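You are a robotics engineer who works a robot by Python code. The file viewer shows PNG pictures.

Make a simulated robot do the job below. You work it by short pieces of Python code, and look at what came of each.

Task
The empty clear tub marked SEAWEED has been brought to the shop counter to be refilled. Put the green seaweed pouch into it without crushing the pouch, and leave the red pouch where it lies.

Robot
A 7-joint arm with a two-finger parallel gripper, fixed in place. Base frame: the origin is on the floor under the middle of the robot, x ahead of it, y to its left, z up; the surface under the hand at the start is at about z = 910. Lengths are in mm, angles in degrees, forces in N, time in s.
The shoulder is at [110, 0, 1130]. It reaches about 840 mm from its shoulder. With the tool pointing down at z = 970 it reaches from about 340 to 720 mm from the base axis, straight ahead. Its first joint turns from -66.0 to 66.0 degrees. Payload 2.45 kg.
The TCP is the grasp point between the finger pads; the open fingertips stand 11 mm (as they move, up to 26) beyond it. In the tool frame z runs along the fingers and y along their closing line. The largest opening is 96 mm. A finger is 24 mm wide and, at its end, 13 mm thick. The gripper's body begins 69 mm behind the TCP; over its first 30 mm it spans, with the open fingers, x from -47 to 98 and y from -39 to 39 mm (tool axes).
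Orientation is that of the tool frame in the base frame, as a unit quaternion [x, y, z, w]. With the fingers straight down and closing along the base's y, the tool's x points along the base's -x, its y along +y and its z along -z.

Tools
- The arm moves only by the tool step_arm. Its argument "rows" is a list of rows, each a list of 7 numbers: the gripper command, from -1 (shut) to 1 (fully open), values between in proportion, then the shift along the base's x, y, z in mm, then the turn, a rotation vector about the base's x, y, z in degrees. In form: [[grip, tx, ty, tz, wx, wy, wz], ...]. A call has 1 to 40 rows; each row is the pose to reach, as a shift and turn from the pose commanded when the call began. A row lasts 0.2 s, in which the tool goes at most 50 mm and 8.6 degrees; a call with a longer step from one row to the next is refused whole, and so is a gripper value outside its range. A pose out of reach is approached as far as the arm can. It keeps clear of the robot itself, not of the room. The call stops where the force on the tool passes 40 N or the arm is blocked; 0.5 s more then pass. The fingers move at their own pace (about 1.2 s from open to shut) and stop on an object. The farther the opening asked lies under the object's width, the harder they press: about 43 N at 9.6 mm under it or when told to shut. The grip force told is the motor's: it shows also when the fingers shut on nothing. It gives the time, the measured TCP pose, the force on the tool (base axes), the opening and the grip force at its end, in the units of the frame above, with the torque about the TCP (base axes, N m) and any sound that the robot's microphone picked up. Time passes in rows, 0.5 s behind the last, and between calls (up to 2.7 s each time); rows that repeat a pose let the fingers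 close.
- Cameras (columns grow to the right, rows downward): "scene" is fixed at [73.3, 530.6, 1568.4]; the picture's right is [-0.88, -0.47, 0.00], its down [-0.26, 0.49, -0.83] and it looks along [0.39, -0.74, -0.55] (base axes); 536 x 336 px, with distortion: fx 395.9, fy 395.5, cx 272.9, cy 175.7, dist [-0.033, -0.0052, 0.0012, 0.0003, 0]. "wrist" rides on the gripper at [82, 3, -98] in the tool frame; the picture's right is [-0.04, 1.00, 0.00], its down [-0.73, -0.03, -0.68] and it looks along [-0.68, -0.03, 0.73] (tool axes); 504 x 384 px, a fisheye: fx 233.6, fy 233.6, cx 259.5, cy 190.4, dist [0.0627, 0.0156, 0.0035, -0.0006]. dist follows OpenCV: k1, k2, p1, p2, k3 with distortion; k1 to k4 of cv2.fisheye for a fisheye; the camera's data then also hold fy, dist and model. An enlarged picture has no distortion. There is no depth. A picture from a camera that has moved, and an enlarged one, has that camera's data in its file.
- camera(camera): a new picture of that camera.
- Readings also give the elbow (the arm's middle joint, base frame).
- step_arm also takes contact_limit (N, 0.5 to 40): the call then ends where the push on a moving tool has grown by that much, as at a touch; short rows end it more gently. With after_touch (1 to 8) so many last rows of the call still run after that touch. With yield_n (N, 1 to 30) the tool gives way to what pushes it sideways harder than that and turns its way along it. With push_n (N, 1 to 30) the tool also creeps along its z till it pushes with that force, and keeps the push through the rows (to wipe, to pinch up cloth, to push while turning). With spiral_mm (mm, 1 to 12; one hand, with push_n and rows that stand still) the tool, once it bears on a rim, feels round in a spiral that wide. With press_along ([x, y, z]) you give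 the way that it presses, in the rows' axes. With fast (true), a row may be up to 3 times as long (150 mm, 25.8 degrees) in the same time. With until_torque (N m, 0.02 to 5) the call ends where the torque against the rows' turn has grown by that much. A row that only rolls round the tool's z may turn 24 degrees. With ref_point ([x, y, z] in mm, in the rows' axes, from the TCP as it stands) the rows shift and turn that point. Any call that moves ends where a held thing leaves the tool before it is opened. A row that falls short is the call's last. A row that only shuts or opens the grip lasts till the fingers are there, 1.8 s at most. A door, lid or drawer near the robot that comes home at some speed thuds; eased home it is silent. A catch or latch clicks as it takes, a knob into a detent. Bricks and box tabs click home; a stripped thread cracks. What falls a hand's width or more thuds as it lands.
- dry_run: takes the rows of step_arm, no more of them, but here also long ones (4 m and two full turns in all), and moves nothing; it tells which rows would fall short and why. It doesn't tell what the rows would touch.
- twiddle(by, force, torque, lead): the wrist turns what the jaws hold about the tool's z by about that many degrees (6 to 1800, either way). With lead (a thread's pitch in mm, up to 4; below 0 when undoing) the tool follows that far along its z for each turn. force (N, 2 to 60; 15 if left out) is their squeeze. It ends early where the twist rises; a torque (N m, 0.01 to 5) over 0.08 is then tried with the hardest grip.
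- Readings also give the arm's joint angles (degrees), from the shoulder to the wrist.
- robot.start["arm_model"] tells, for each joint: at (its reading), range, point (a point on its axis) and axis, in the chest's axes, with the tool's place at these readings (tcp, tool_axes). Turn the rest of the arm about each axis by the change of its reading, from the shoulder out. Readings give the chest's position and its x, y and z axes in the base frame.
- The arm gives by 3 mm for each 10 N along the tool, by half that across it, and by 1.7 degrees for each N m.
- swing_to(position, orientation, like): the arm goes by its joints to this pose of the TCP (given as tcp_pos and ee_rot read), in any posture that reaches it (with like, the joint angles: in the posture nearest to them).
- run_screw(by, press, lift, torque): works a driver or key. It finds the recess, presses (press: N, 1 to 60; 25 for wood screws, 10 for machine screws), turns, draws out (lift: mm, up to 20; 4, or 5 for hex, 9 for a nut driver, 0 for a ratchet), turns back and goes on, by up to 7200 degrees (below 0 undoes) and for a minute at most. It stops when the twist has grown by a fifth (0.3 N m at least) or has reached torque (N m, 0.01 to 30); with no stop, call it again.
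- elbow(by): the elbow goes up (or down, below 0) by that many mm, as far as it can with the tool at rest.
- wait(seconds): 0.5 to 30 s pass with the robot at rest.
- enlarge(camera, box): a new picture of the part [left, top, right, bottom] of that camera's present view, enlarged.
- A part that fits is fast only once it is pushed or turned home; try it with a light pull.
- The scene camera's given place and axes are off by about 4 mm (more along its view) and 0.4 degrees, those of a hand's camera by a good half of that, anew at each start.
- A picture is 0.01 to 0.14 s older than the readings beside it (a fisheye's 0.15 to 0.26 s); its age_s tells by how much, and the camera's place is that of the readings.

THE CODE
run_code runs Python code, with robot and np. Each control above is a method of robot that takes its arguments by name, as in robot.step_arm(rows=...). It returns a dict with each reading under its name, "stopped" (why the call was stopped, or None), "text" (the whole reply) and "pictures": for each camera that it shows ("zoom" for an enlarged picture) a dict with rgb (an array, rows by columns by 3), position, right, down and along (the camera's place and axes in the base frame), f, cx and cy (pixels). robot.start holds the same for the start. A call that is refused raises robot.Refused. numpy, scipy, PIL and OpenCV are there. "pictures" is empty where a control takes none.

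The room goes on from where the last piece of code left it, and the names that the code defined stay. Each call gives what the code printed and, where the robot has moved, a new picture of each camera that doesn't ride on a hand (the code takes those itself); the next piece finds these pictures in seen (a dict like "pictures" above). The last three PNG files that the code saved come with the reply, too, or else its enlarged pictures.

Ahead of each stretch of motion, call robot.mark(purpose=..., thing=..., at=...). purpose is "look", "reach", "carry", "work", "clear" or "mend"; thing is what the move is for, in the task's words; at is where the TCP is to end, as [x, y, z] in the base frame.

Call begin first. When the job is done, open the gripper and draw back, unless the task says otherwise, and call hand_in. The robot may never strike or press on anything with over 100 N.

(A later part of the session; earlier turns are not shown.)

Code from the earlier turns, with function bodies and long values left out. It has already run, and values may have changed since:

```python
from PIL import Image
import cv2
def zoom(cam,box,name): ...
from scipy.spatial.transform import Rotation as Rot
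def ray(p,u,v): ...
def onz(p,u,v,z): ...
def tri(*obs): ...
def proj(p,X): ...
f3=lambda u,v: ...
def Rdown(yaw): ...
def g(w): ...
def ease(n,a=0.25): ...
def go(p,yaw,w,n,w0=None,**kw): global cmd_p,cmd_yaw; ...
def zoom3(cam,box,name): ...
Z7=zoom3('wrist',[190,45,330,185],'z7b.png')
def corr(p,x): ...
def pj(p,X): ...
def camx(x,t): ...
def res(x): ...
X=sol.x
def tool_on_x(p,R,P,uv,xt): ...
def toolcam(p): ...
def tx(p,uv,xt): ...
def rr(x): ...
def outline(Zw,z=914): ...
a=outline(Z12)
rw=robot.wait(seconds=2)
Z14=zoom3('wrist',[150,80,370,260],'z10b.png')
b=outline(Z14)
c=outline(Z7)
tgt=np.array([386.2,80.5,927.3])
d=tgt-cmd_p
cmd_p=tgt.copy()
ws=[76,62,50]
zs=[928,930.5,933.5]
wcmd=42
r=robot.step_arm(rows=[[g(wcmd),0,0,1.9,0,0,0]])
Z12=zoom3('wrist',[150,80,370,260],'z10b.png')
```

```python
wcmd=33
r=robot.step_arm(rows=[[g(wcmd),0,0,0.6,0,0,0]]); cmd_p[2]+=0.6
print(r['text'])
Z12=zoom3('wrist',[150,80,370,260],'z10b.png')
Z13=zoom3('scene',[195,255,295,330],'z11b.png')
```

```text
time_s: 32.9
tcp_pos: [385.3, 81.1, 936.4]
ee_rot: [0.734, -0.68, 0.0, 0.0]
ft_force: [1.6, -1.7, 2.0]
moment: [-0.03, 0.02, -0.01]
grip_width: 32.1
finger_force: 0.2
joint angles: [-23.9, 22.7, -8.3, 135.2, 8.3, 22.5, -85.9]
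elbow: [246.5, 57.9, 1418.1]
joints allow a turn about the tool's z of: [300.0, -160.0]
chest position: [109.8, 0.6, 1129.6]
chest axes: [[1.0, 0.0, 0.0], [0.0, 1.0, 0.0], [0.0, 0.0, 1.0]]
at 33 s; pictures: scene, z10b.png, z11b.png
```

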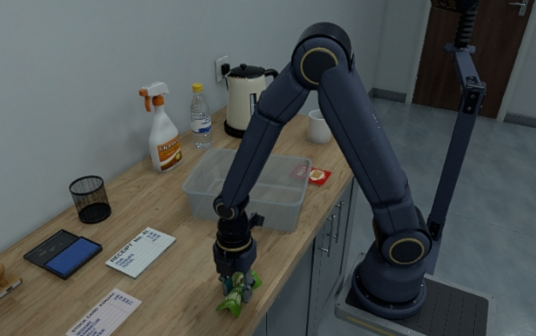

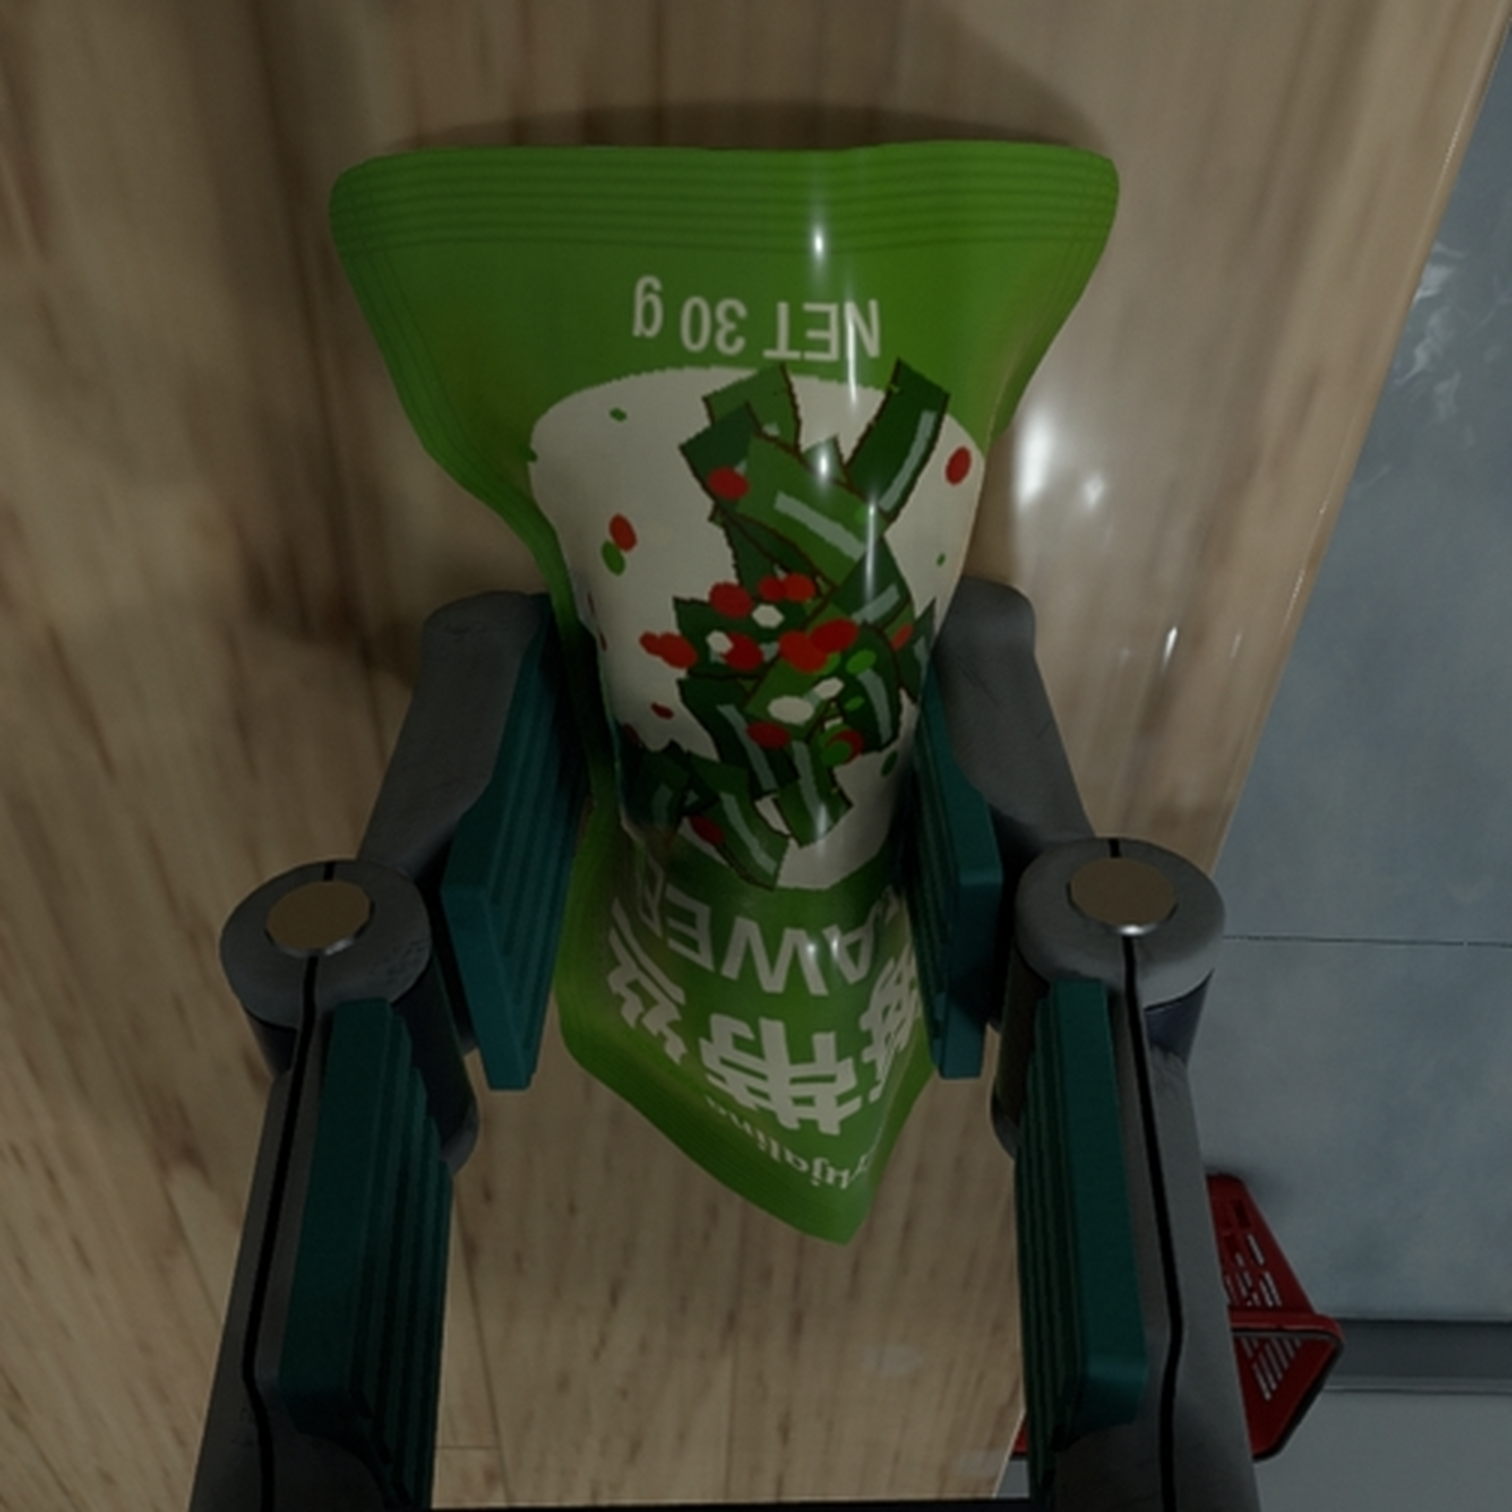

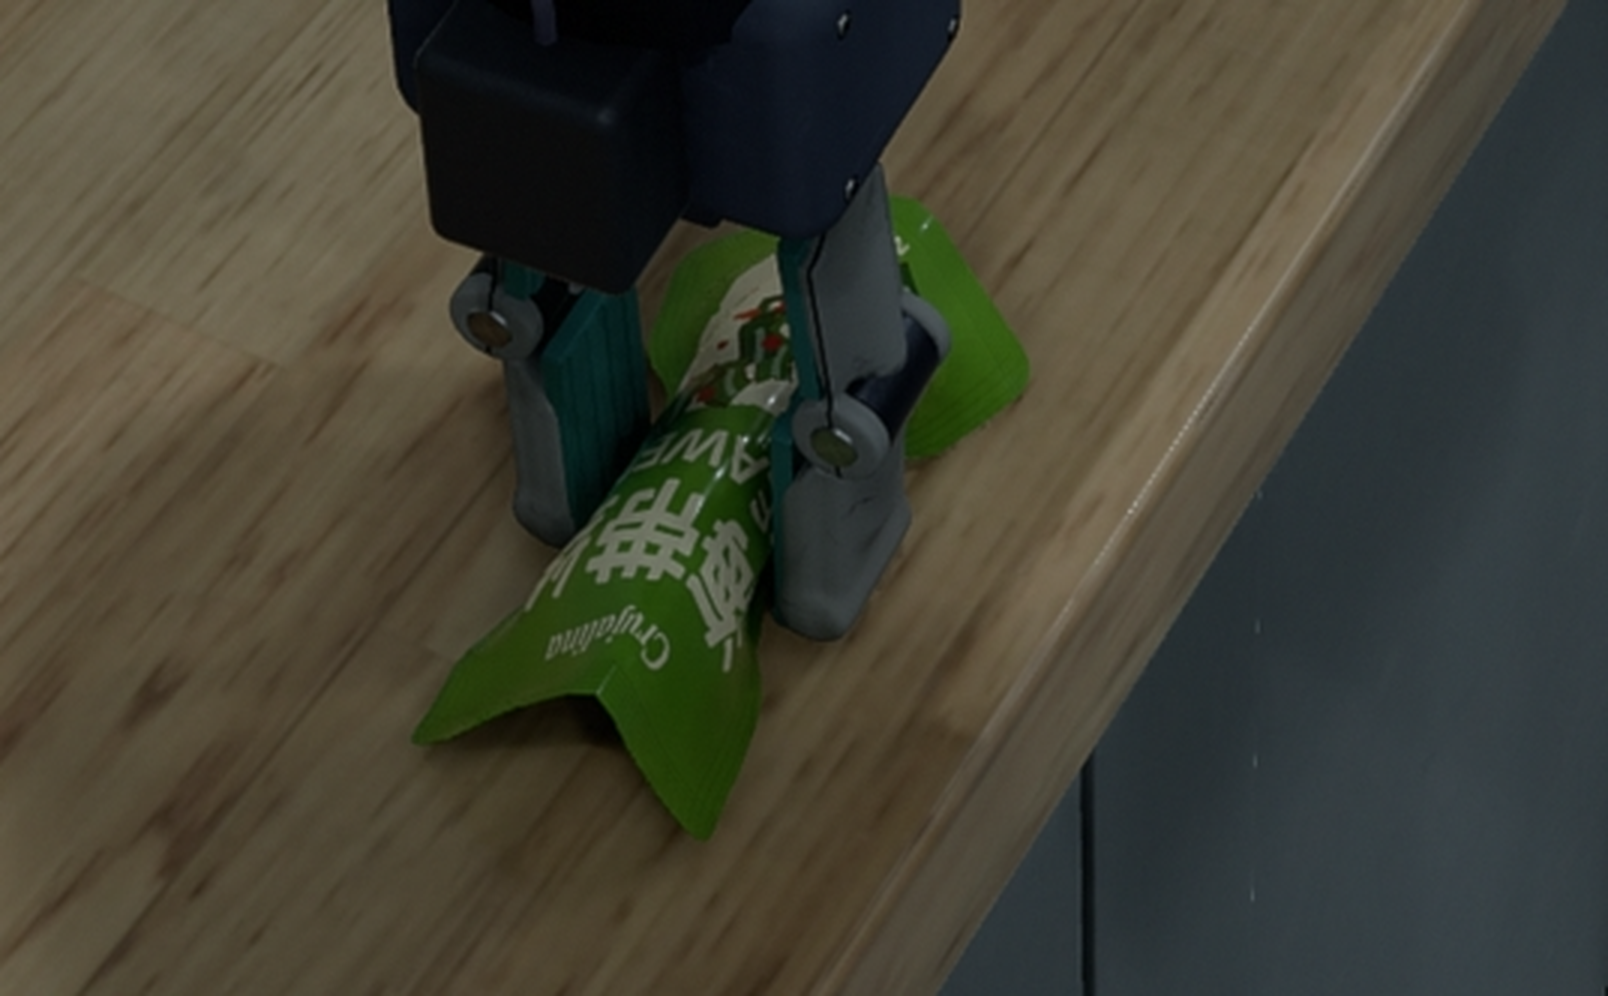

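```python
wcmd=26
r=robot.step_arm(rows=[[g(wcmd),0,0,1.5,0,0,0]]); cmd_p[2]+=1.5
print(r['text'])
Z12=zoom3('wrist',[150,80,370,260],'z10b.png')
Z13=zoom3('scene',[195,255,295,330],'z11b.png')
```

```text
time_s: 33.7
tcp_pos: [385.1, 82.0, 937.3]
ee_rot: [0.734, -0.68, 0.0, 0.0]
ft_force: [0.1, 0.6, 0.9]
moment: [-0.01, 0.01, 0.0]
grip_width: 25.9
finger_force: 0.3
joint angles: [-24.0, 22.4, -8.4, 135.2, 8.2, 22.8, -85.8]
elbow: [250.2, 55.1, 1416.1]
joints allow a turn about the tool's z of: [300.0, -160.0]
chest position: [109.8, 0.6, 1129.6]
chest axes: [[1.0, 0.0, 0.0], [0.0, 1.0, 0.0], [0.0, 0.0, 1.0]]
at 34 s; pictures: scene, z10b.png, z11b.png
```

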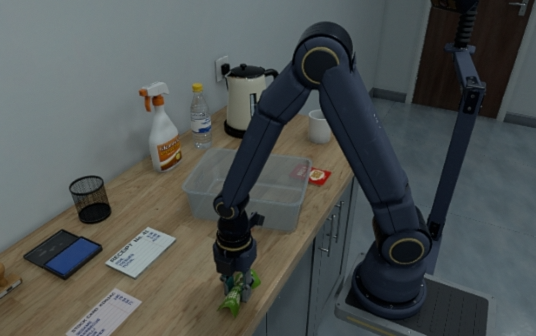

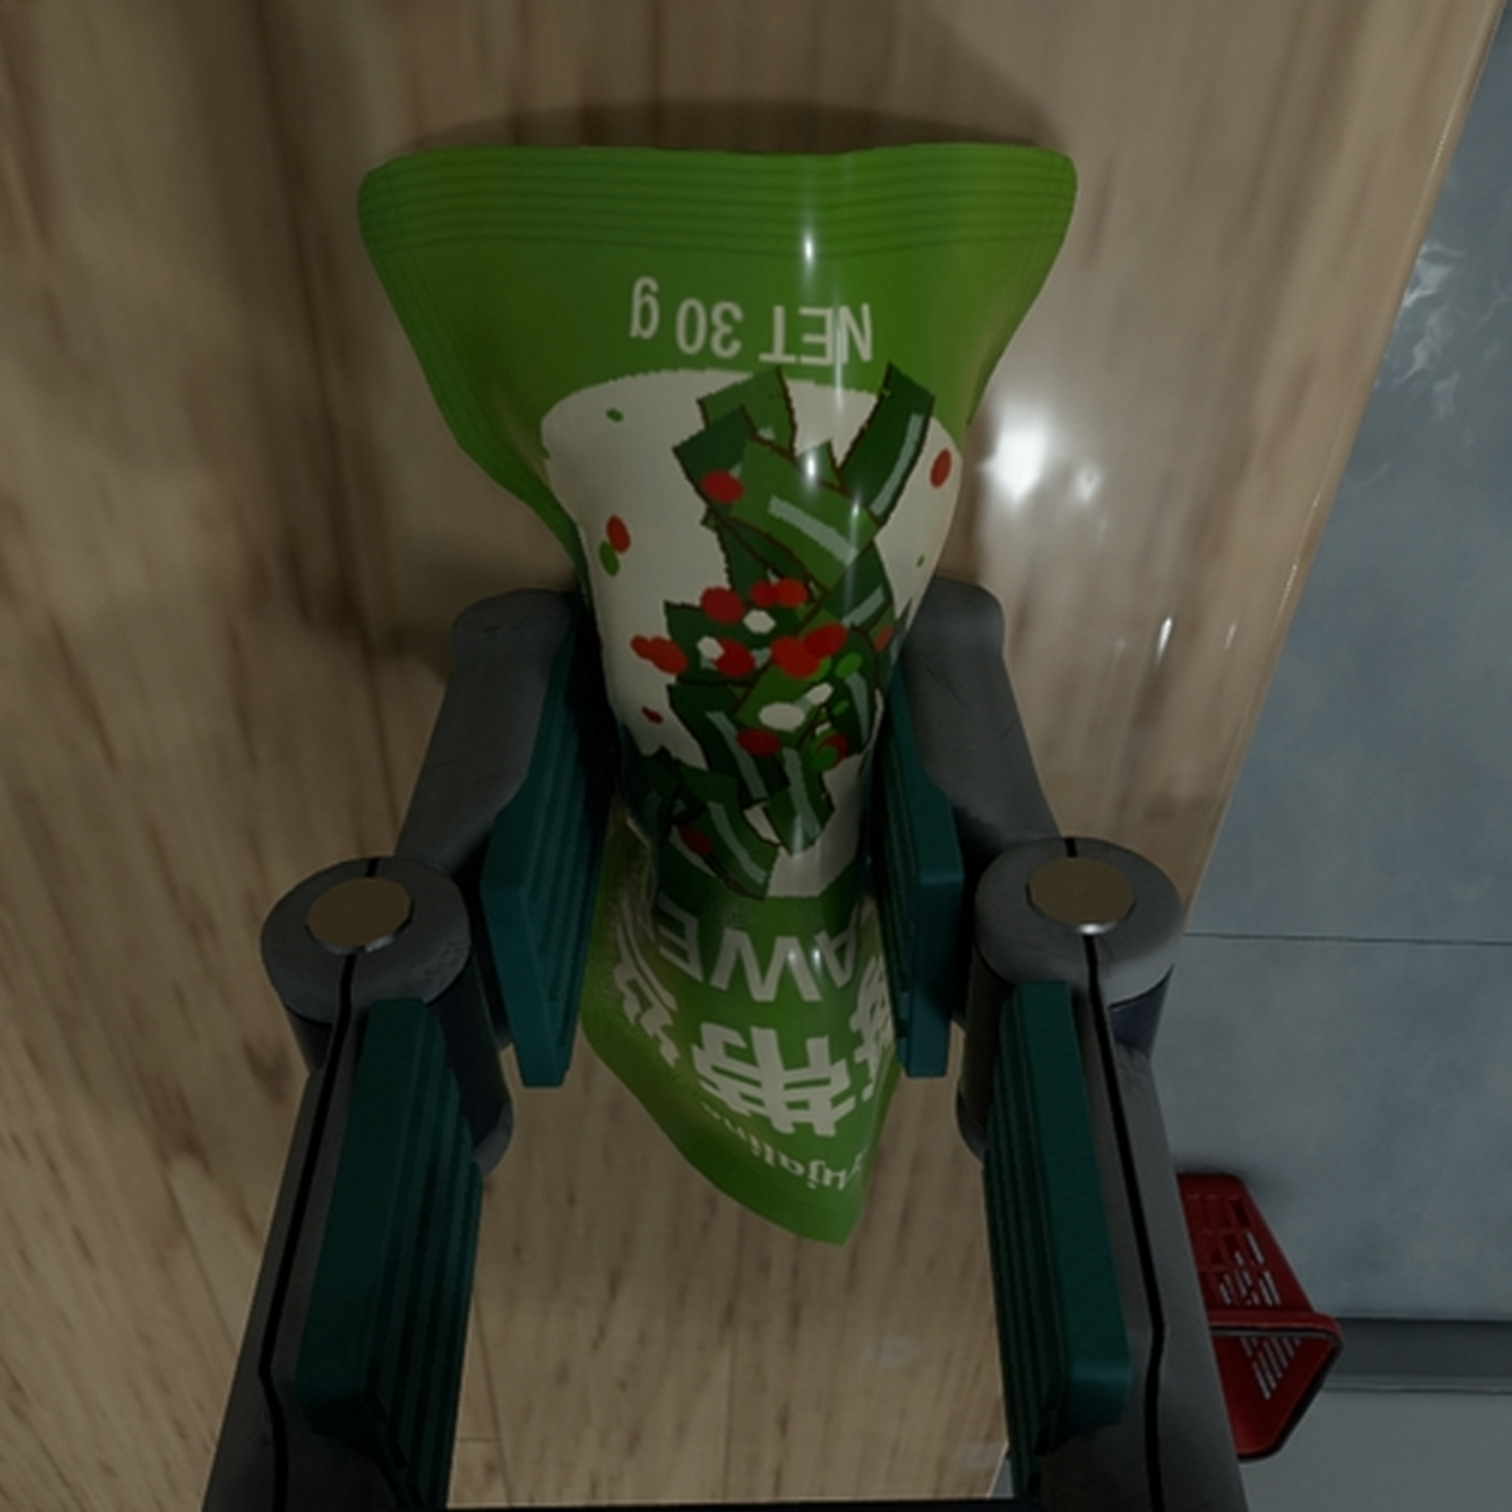

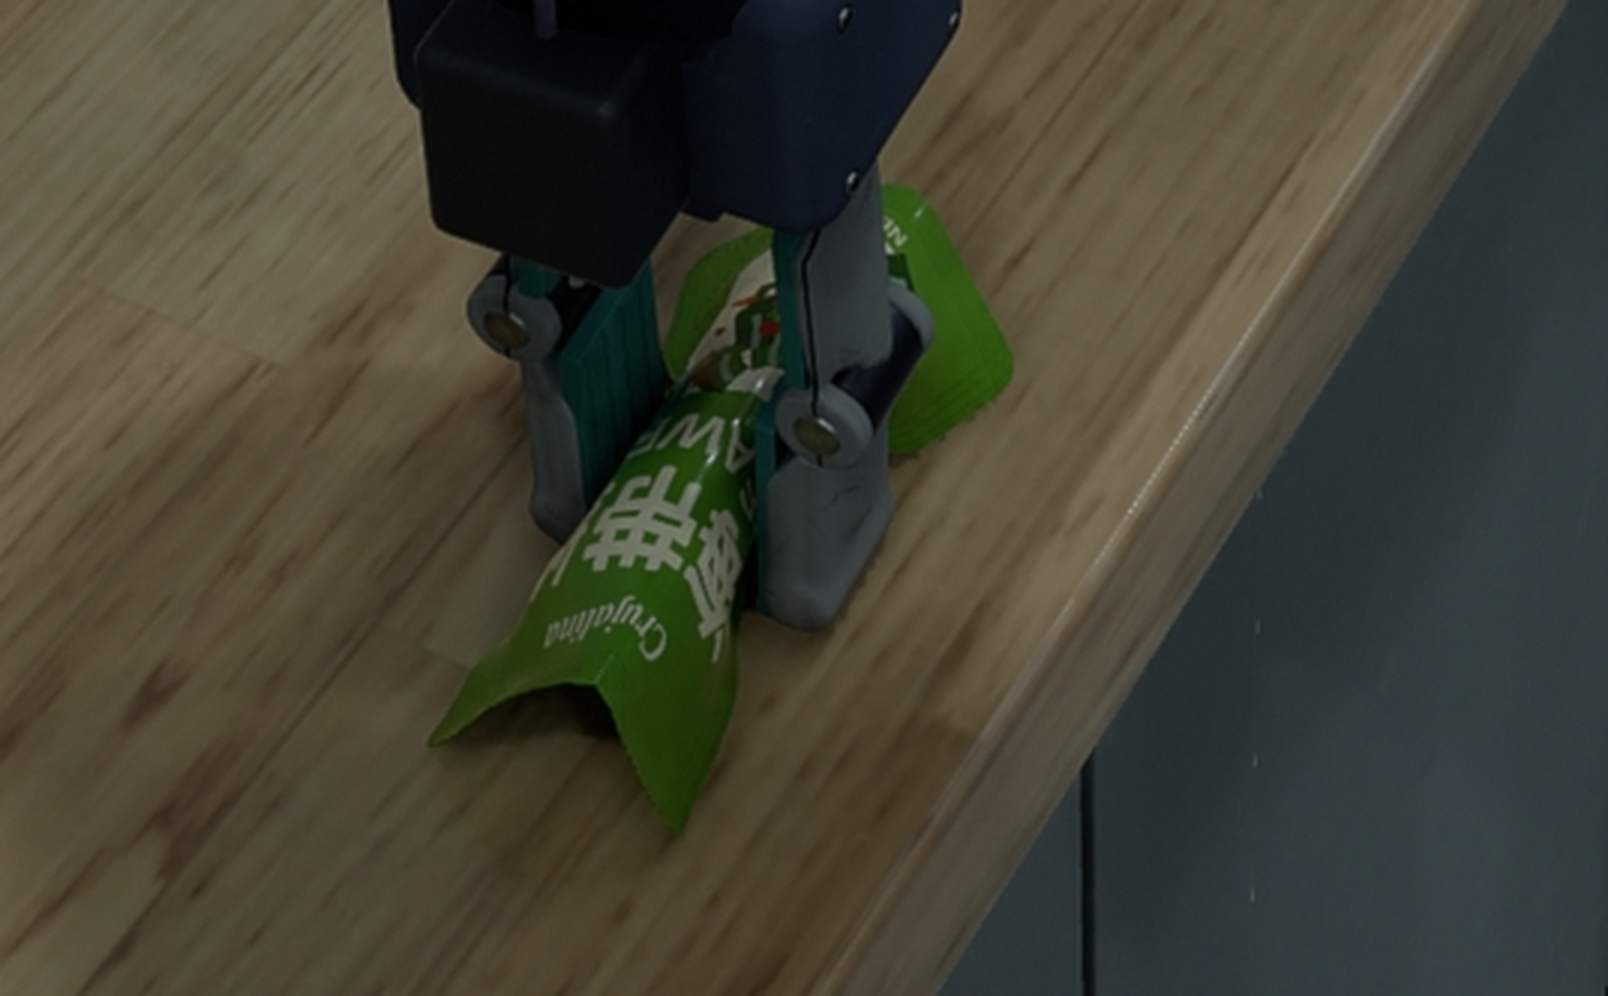

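```python
wcmd=20
r=robot.step_arm(rows=[[g(wcmd),0,0,1.2,0,0,0]]); cmd_p[2]+=1.2
print(r['text'])
Z12=zoom3('wrist',[150,80,370,260],'z10b.png')
Z13=zoom3('scene',[195,255,295,330],'z11b.png')
```

```text
time_s: 34.4
tcp_pos: [385.0, 80.2, 938.7]
ee_rot: [0.734, -0.68, 0.0, 0.0]
ft_force: [-0.2, -0.2, -1.0]
moment: [0.0, 0.02, -0.01]
grip_width: 20.4
finger_force: 0.6
joint angles: [-24.0, 22.1, -8.5, 135.4, 8.1, 22.9, -85.8]
elbow: [248.8, 56.6, 1419.6]
joints allow a turn about the tool's z of: [300.0, -160.0]
chest position: [109.8, 0.6, 1129.6]
chest axes: [[1.0, 0.0, 0.0], [0.0, 1.0, 0.0], [0.0, 0.0, 1.0]]
at 35 s; pictures: scene, z10b.png, z11b.png
```

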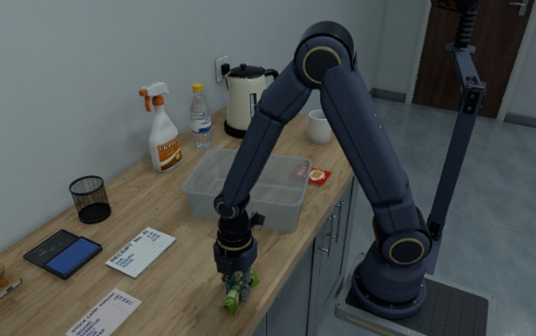

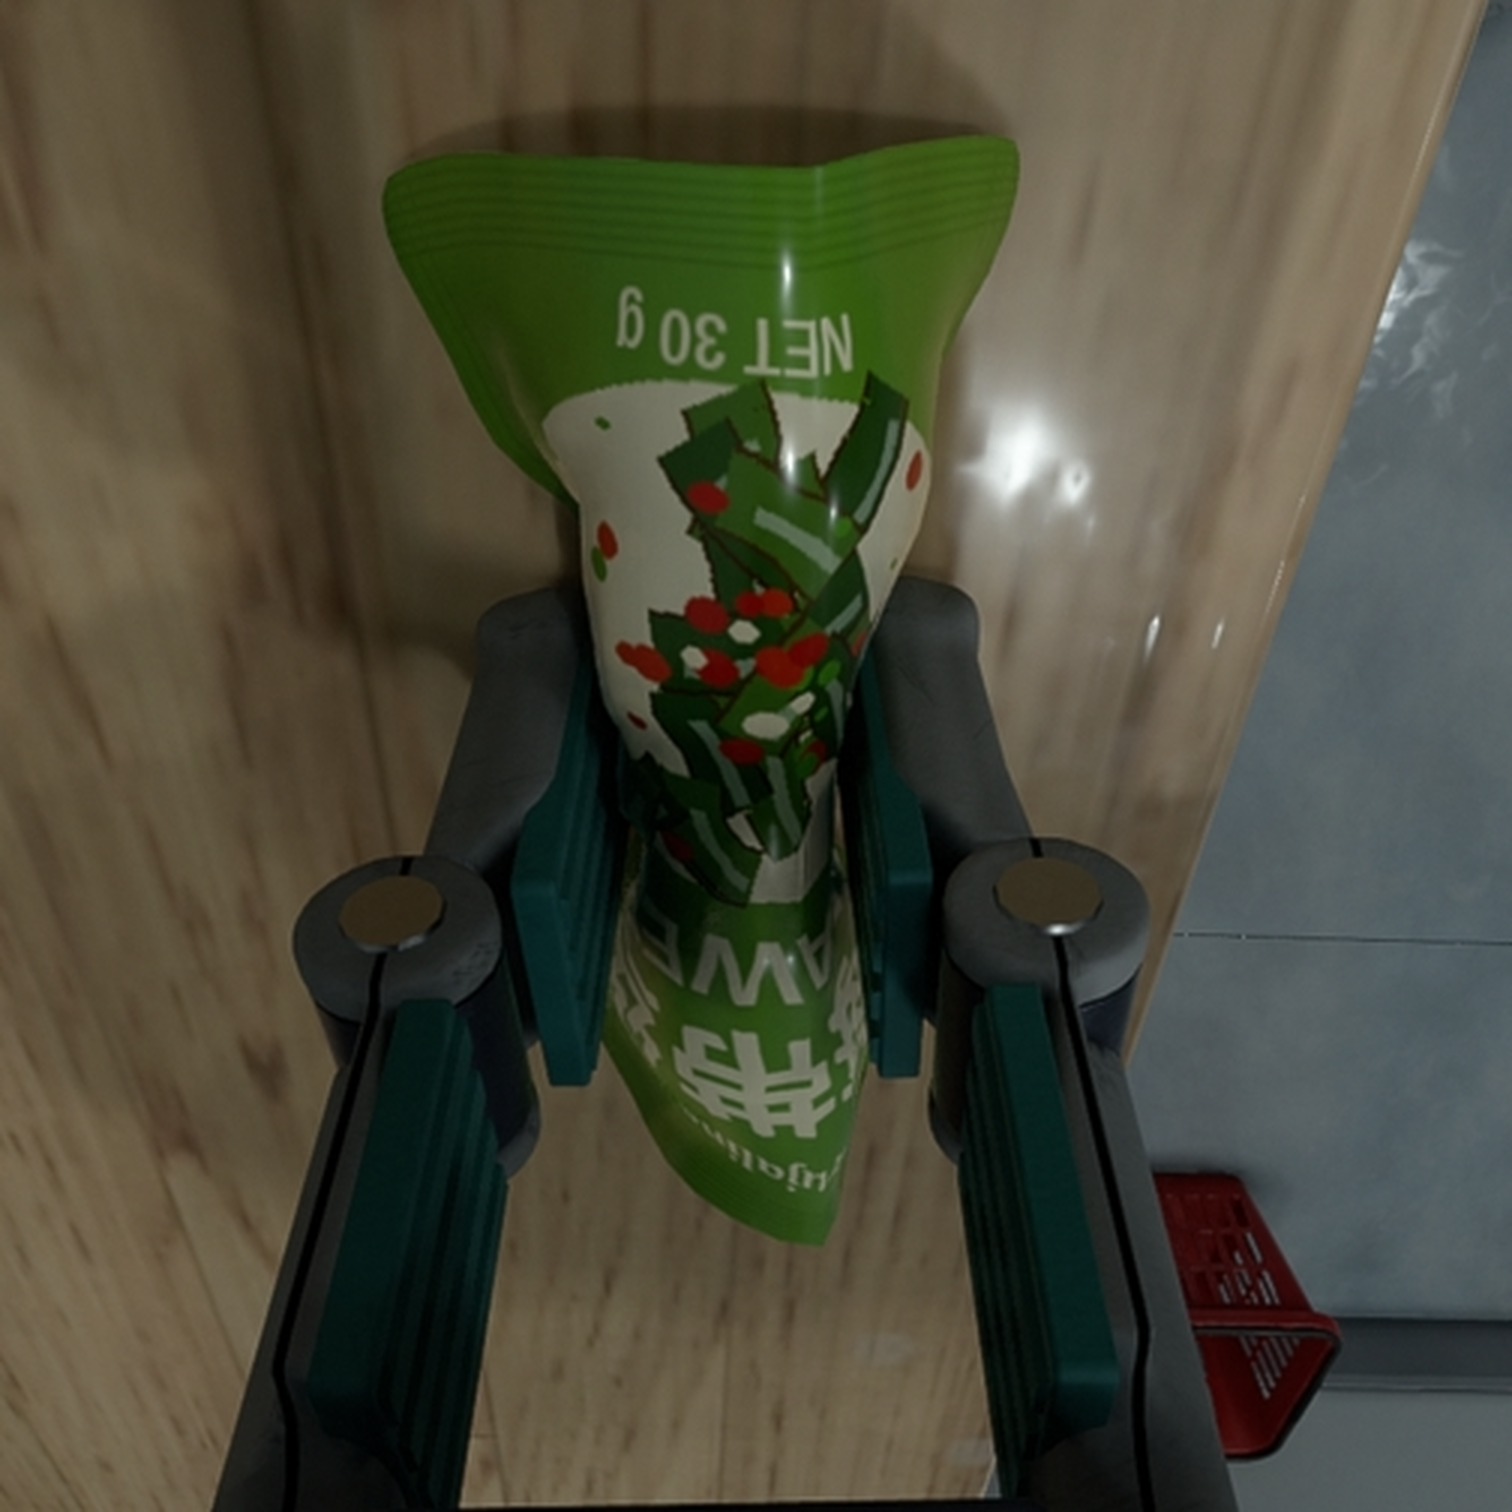

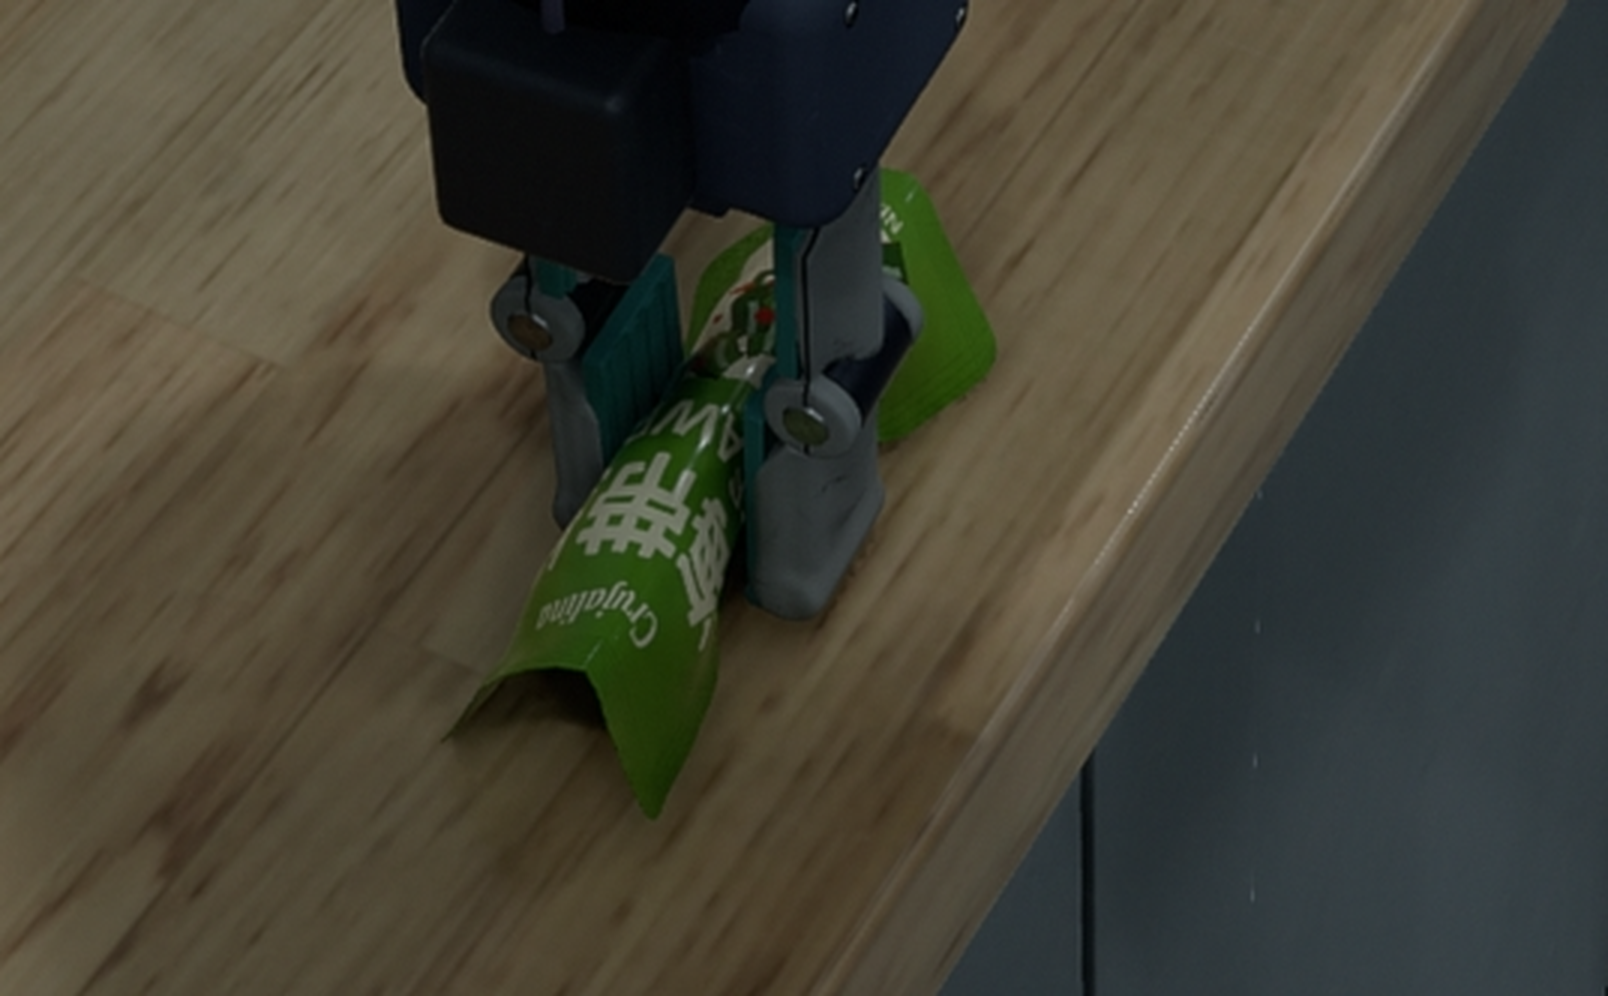

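```python
Zref=Z12
robot.mark(purpose='carry',thing='green seaweed pouch',at=[530,-197,944])
r=go(cmd_p+[5,-2,25],94.5,wcmd,4)
Z12=zoom3('wrist',[150,80,370,260],'z10b.png')
Z13=zoom3('scene',[190,245,295,325],'z11b.png')
def slip(Za,Zb):
    a=cv2.cvtColor(Za['rgb'],cv2.COLOR_RGB2GRAY); b=cv2.cvtColor(Zb['rgb'],cv2.COLOR_RGB2GRAY); out=[]
    for (x0,y0,x1,y1) in [(200,92,290,130),(210,190,280,260),(220,315,282,382)]:
        m=cv2.matchTemplate(b,a[y0:y1,x0:x1],cv2.TM_CCOEFF_NORMED); _,v,_,l=cv2.minMaxLoc(m); out.append((l[0]-x0,l[1]-y0,round(v,2)))
    return out
print(slip(Zref,Z12))
```

```text
time_s: 35.6
tcp_pos: [389.2, 77.7, 962.6]
ee_rot: [0.734, -0.68, 0.0, 0.0]
ft_force: [0.4, -0.6, -0.1]
moment: [-0.04, 0.03, -0.03]
grip_width: 20.4
finger_force: 0.2
joint angles: [-24.3, 17.8, -9.7, 134.1, 6.2, 28.4, -84.9]
elbow: [225.7, 47.3, 1428.9]
joints allow a turn about the tool's z of: [290.0, -160.0]
chest position: [109.8, 0.6, 1129.6]
chest axes: [[1.0, 0.0, 0.0], [0.0, 1.0, 0.0], [0.0, 0.0, 1.0]]
[(-12, -3, 0.64), (-13, -2, 0.8), (-12, 2, 0.65)]
at 36 s; pictures: scene, z10b.png, z11b.png
```

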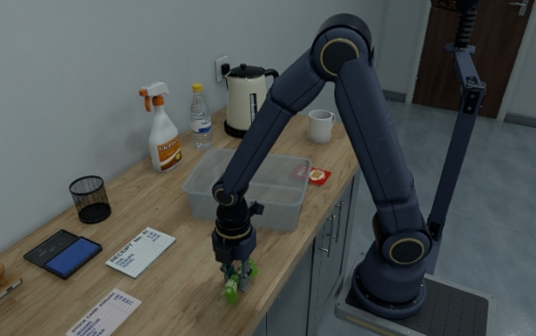

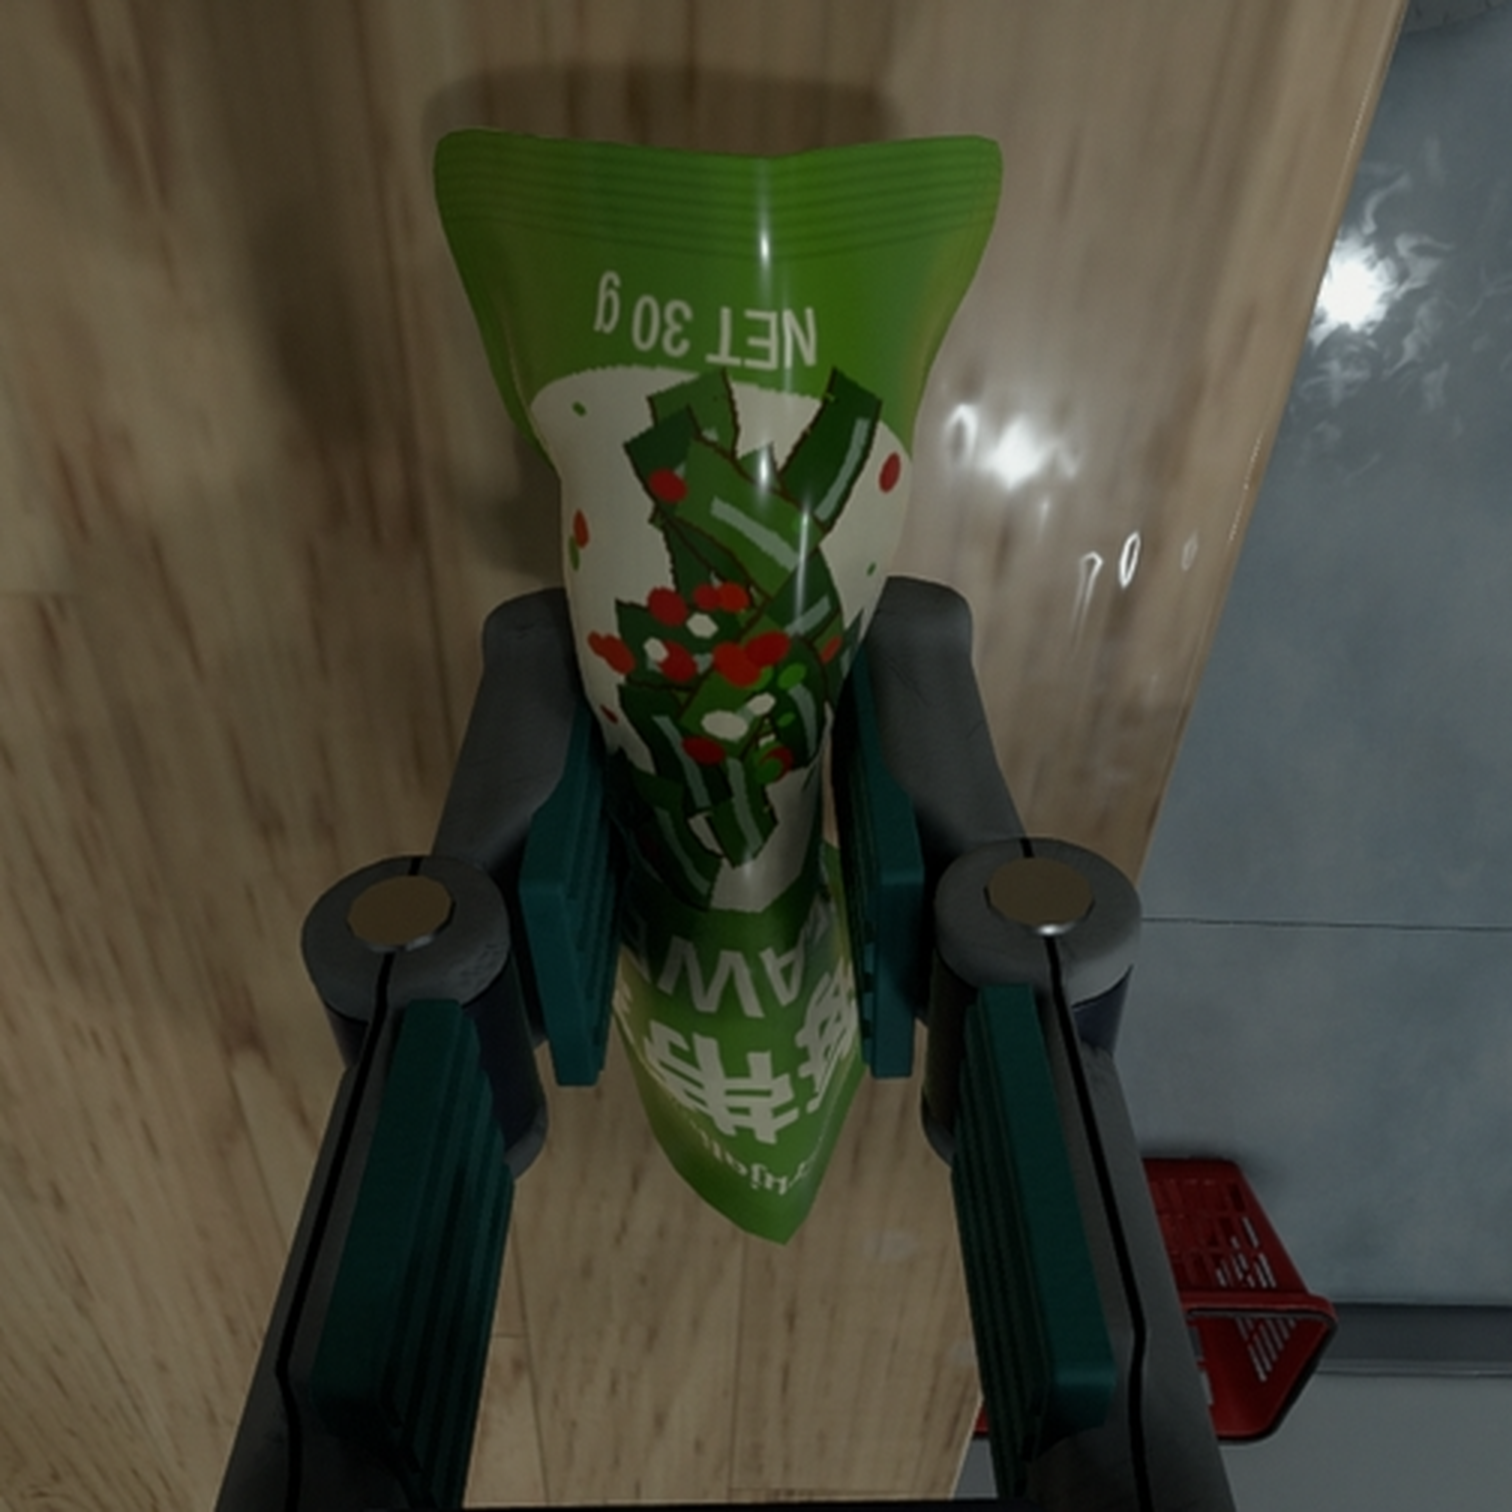

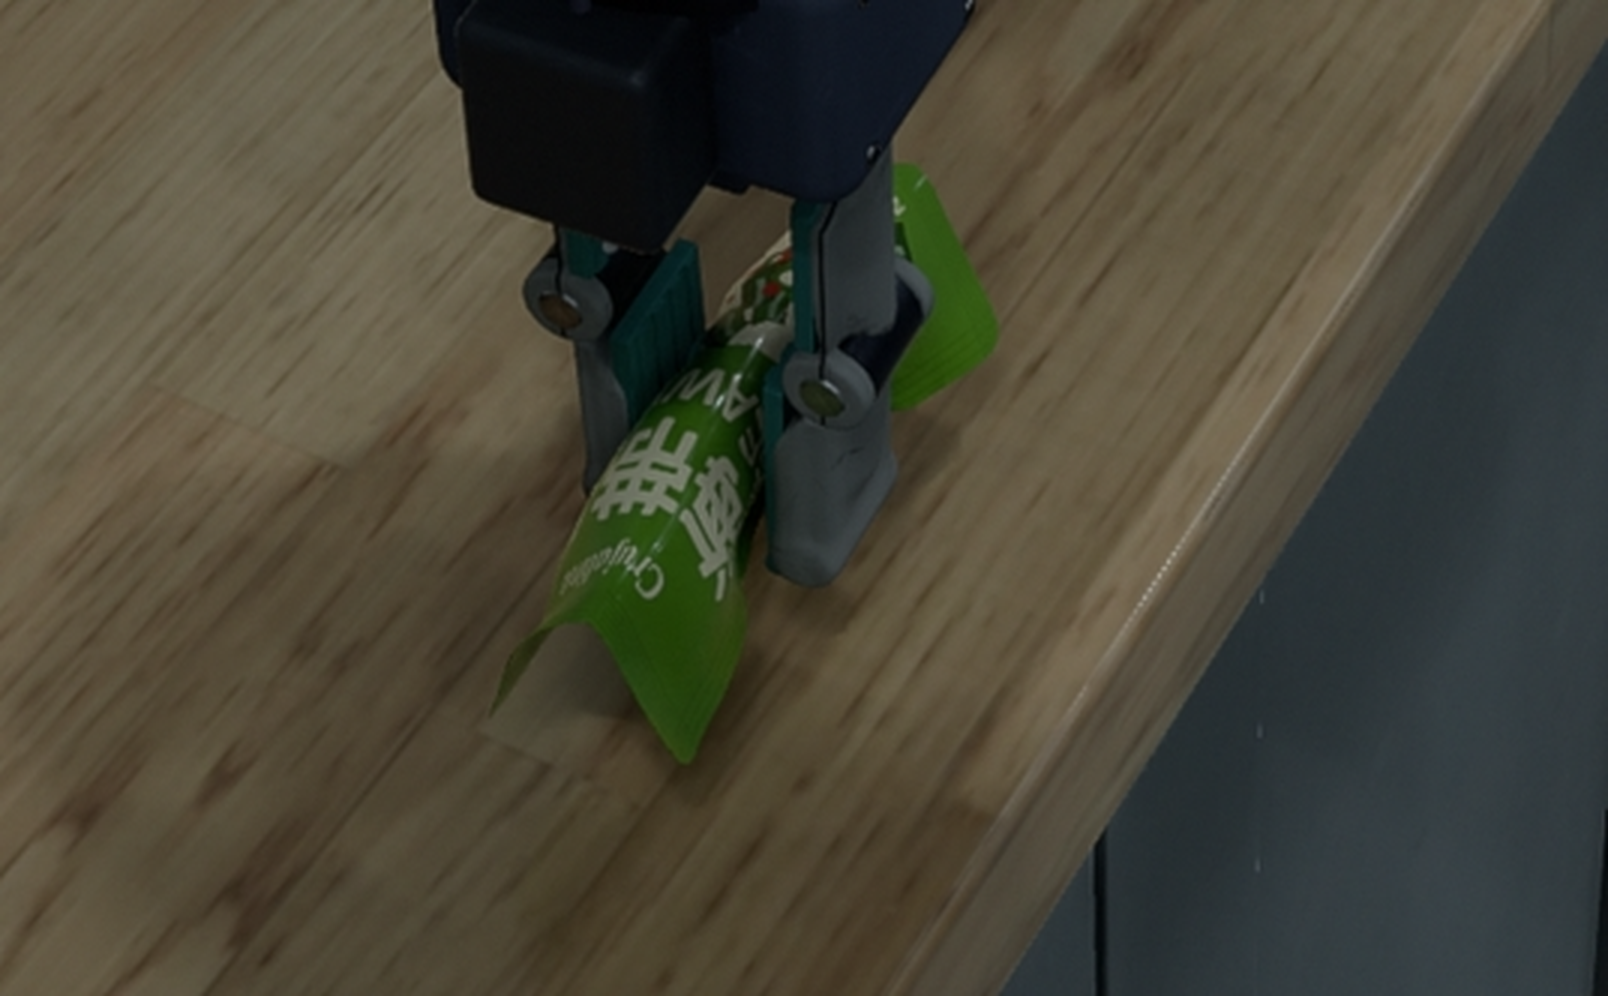

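```python
Zref=Z12
r=robot.wait(seconds=1.0); print(r['time_s'],r['grip_width'],r['finger_force'],r['ft_force'])
Z12=zoom3('wrist',[150,80,370,260],'z10b.png')
Z13=zoom3('scene',[190,245,295,325],'z11b.png')
print(slip(Zref,Z12))
```

```text
36.6 20.4 1.1 [0.2, 0.2, -0.5]
[(6, -2, 0.92), (6, -4, 0.91), (4, -6, 0.92)]
at 37 s; pictures: scene, z10b.png, z11b.png
```

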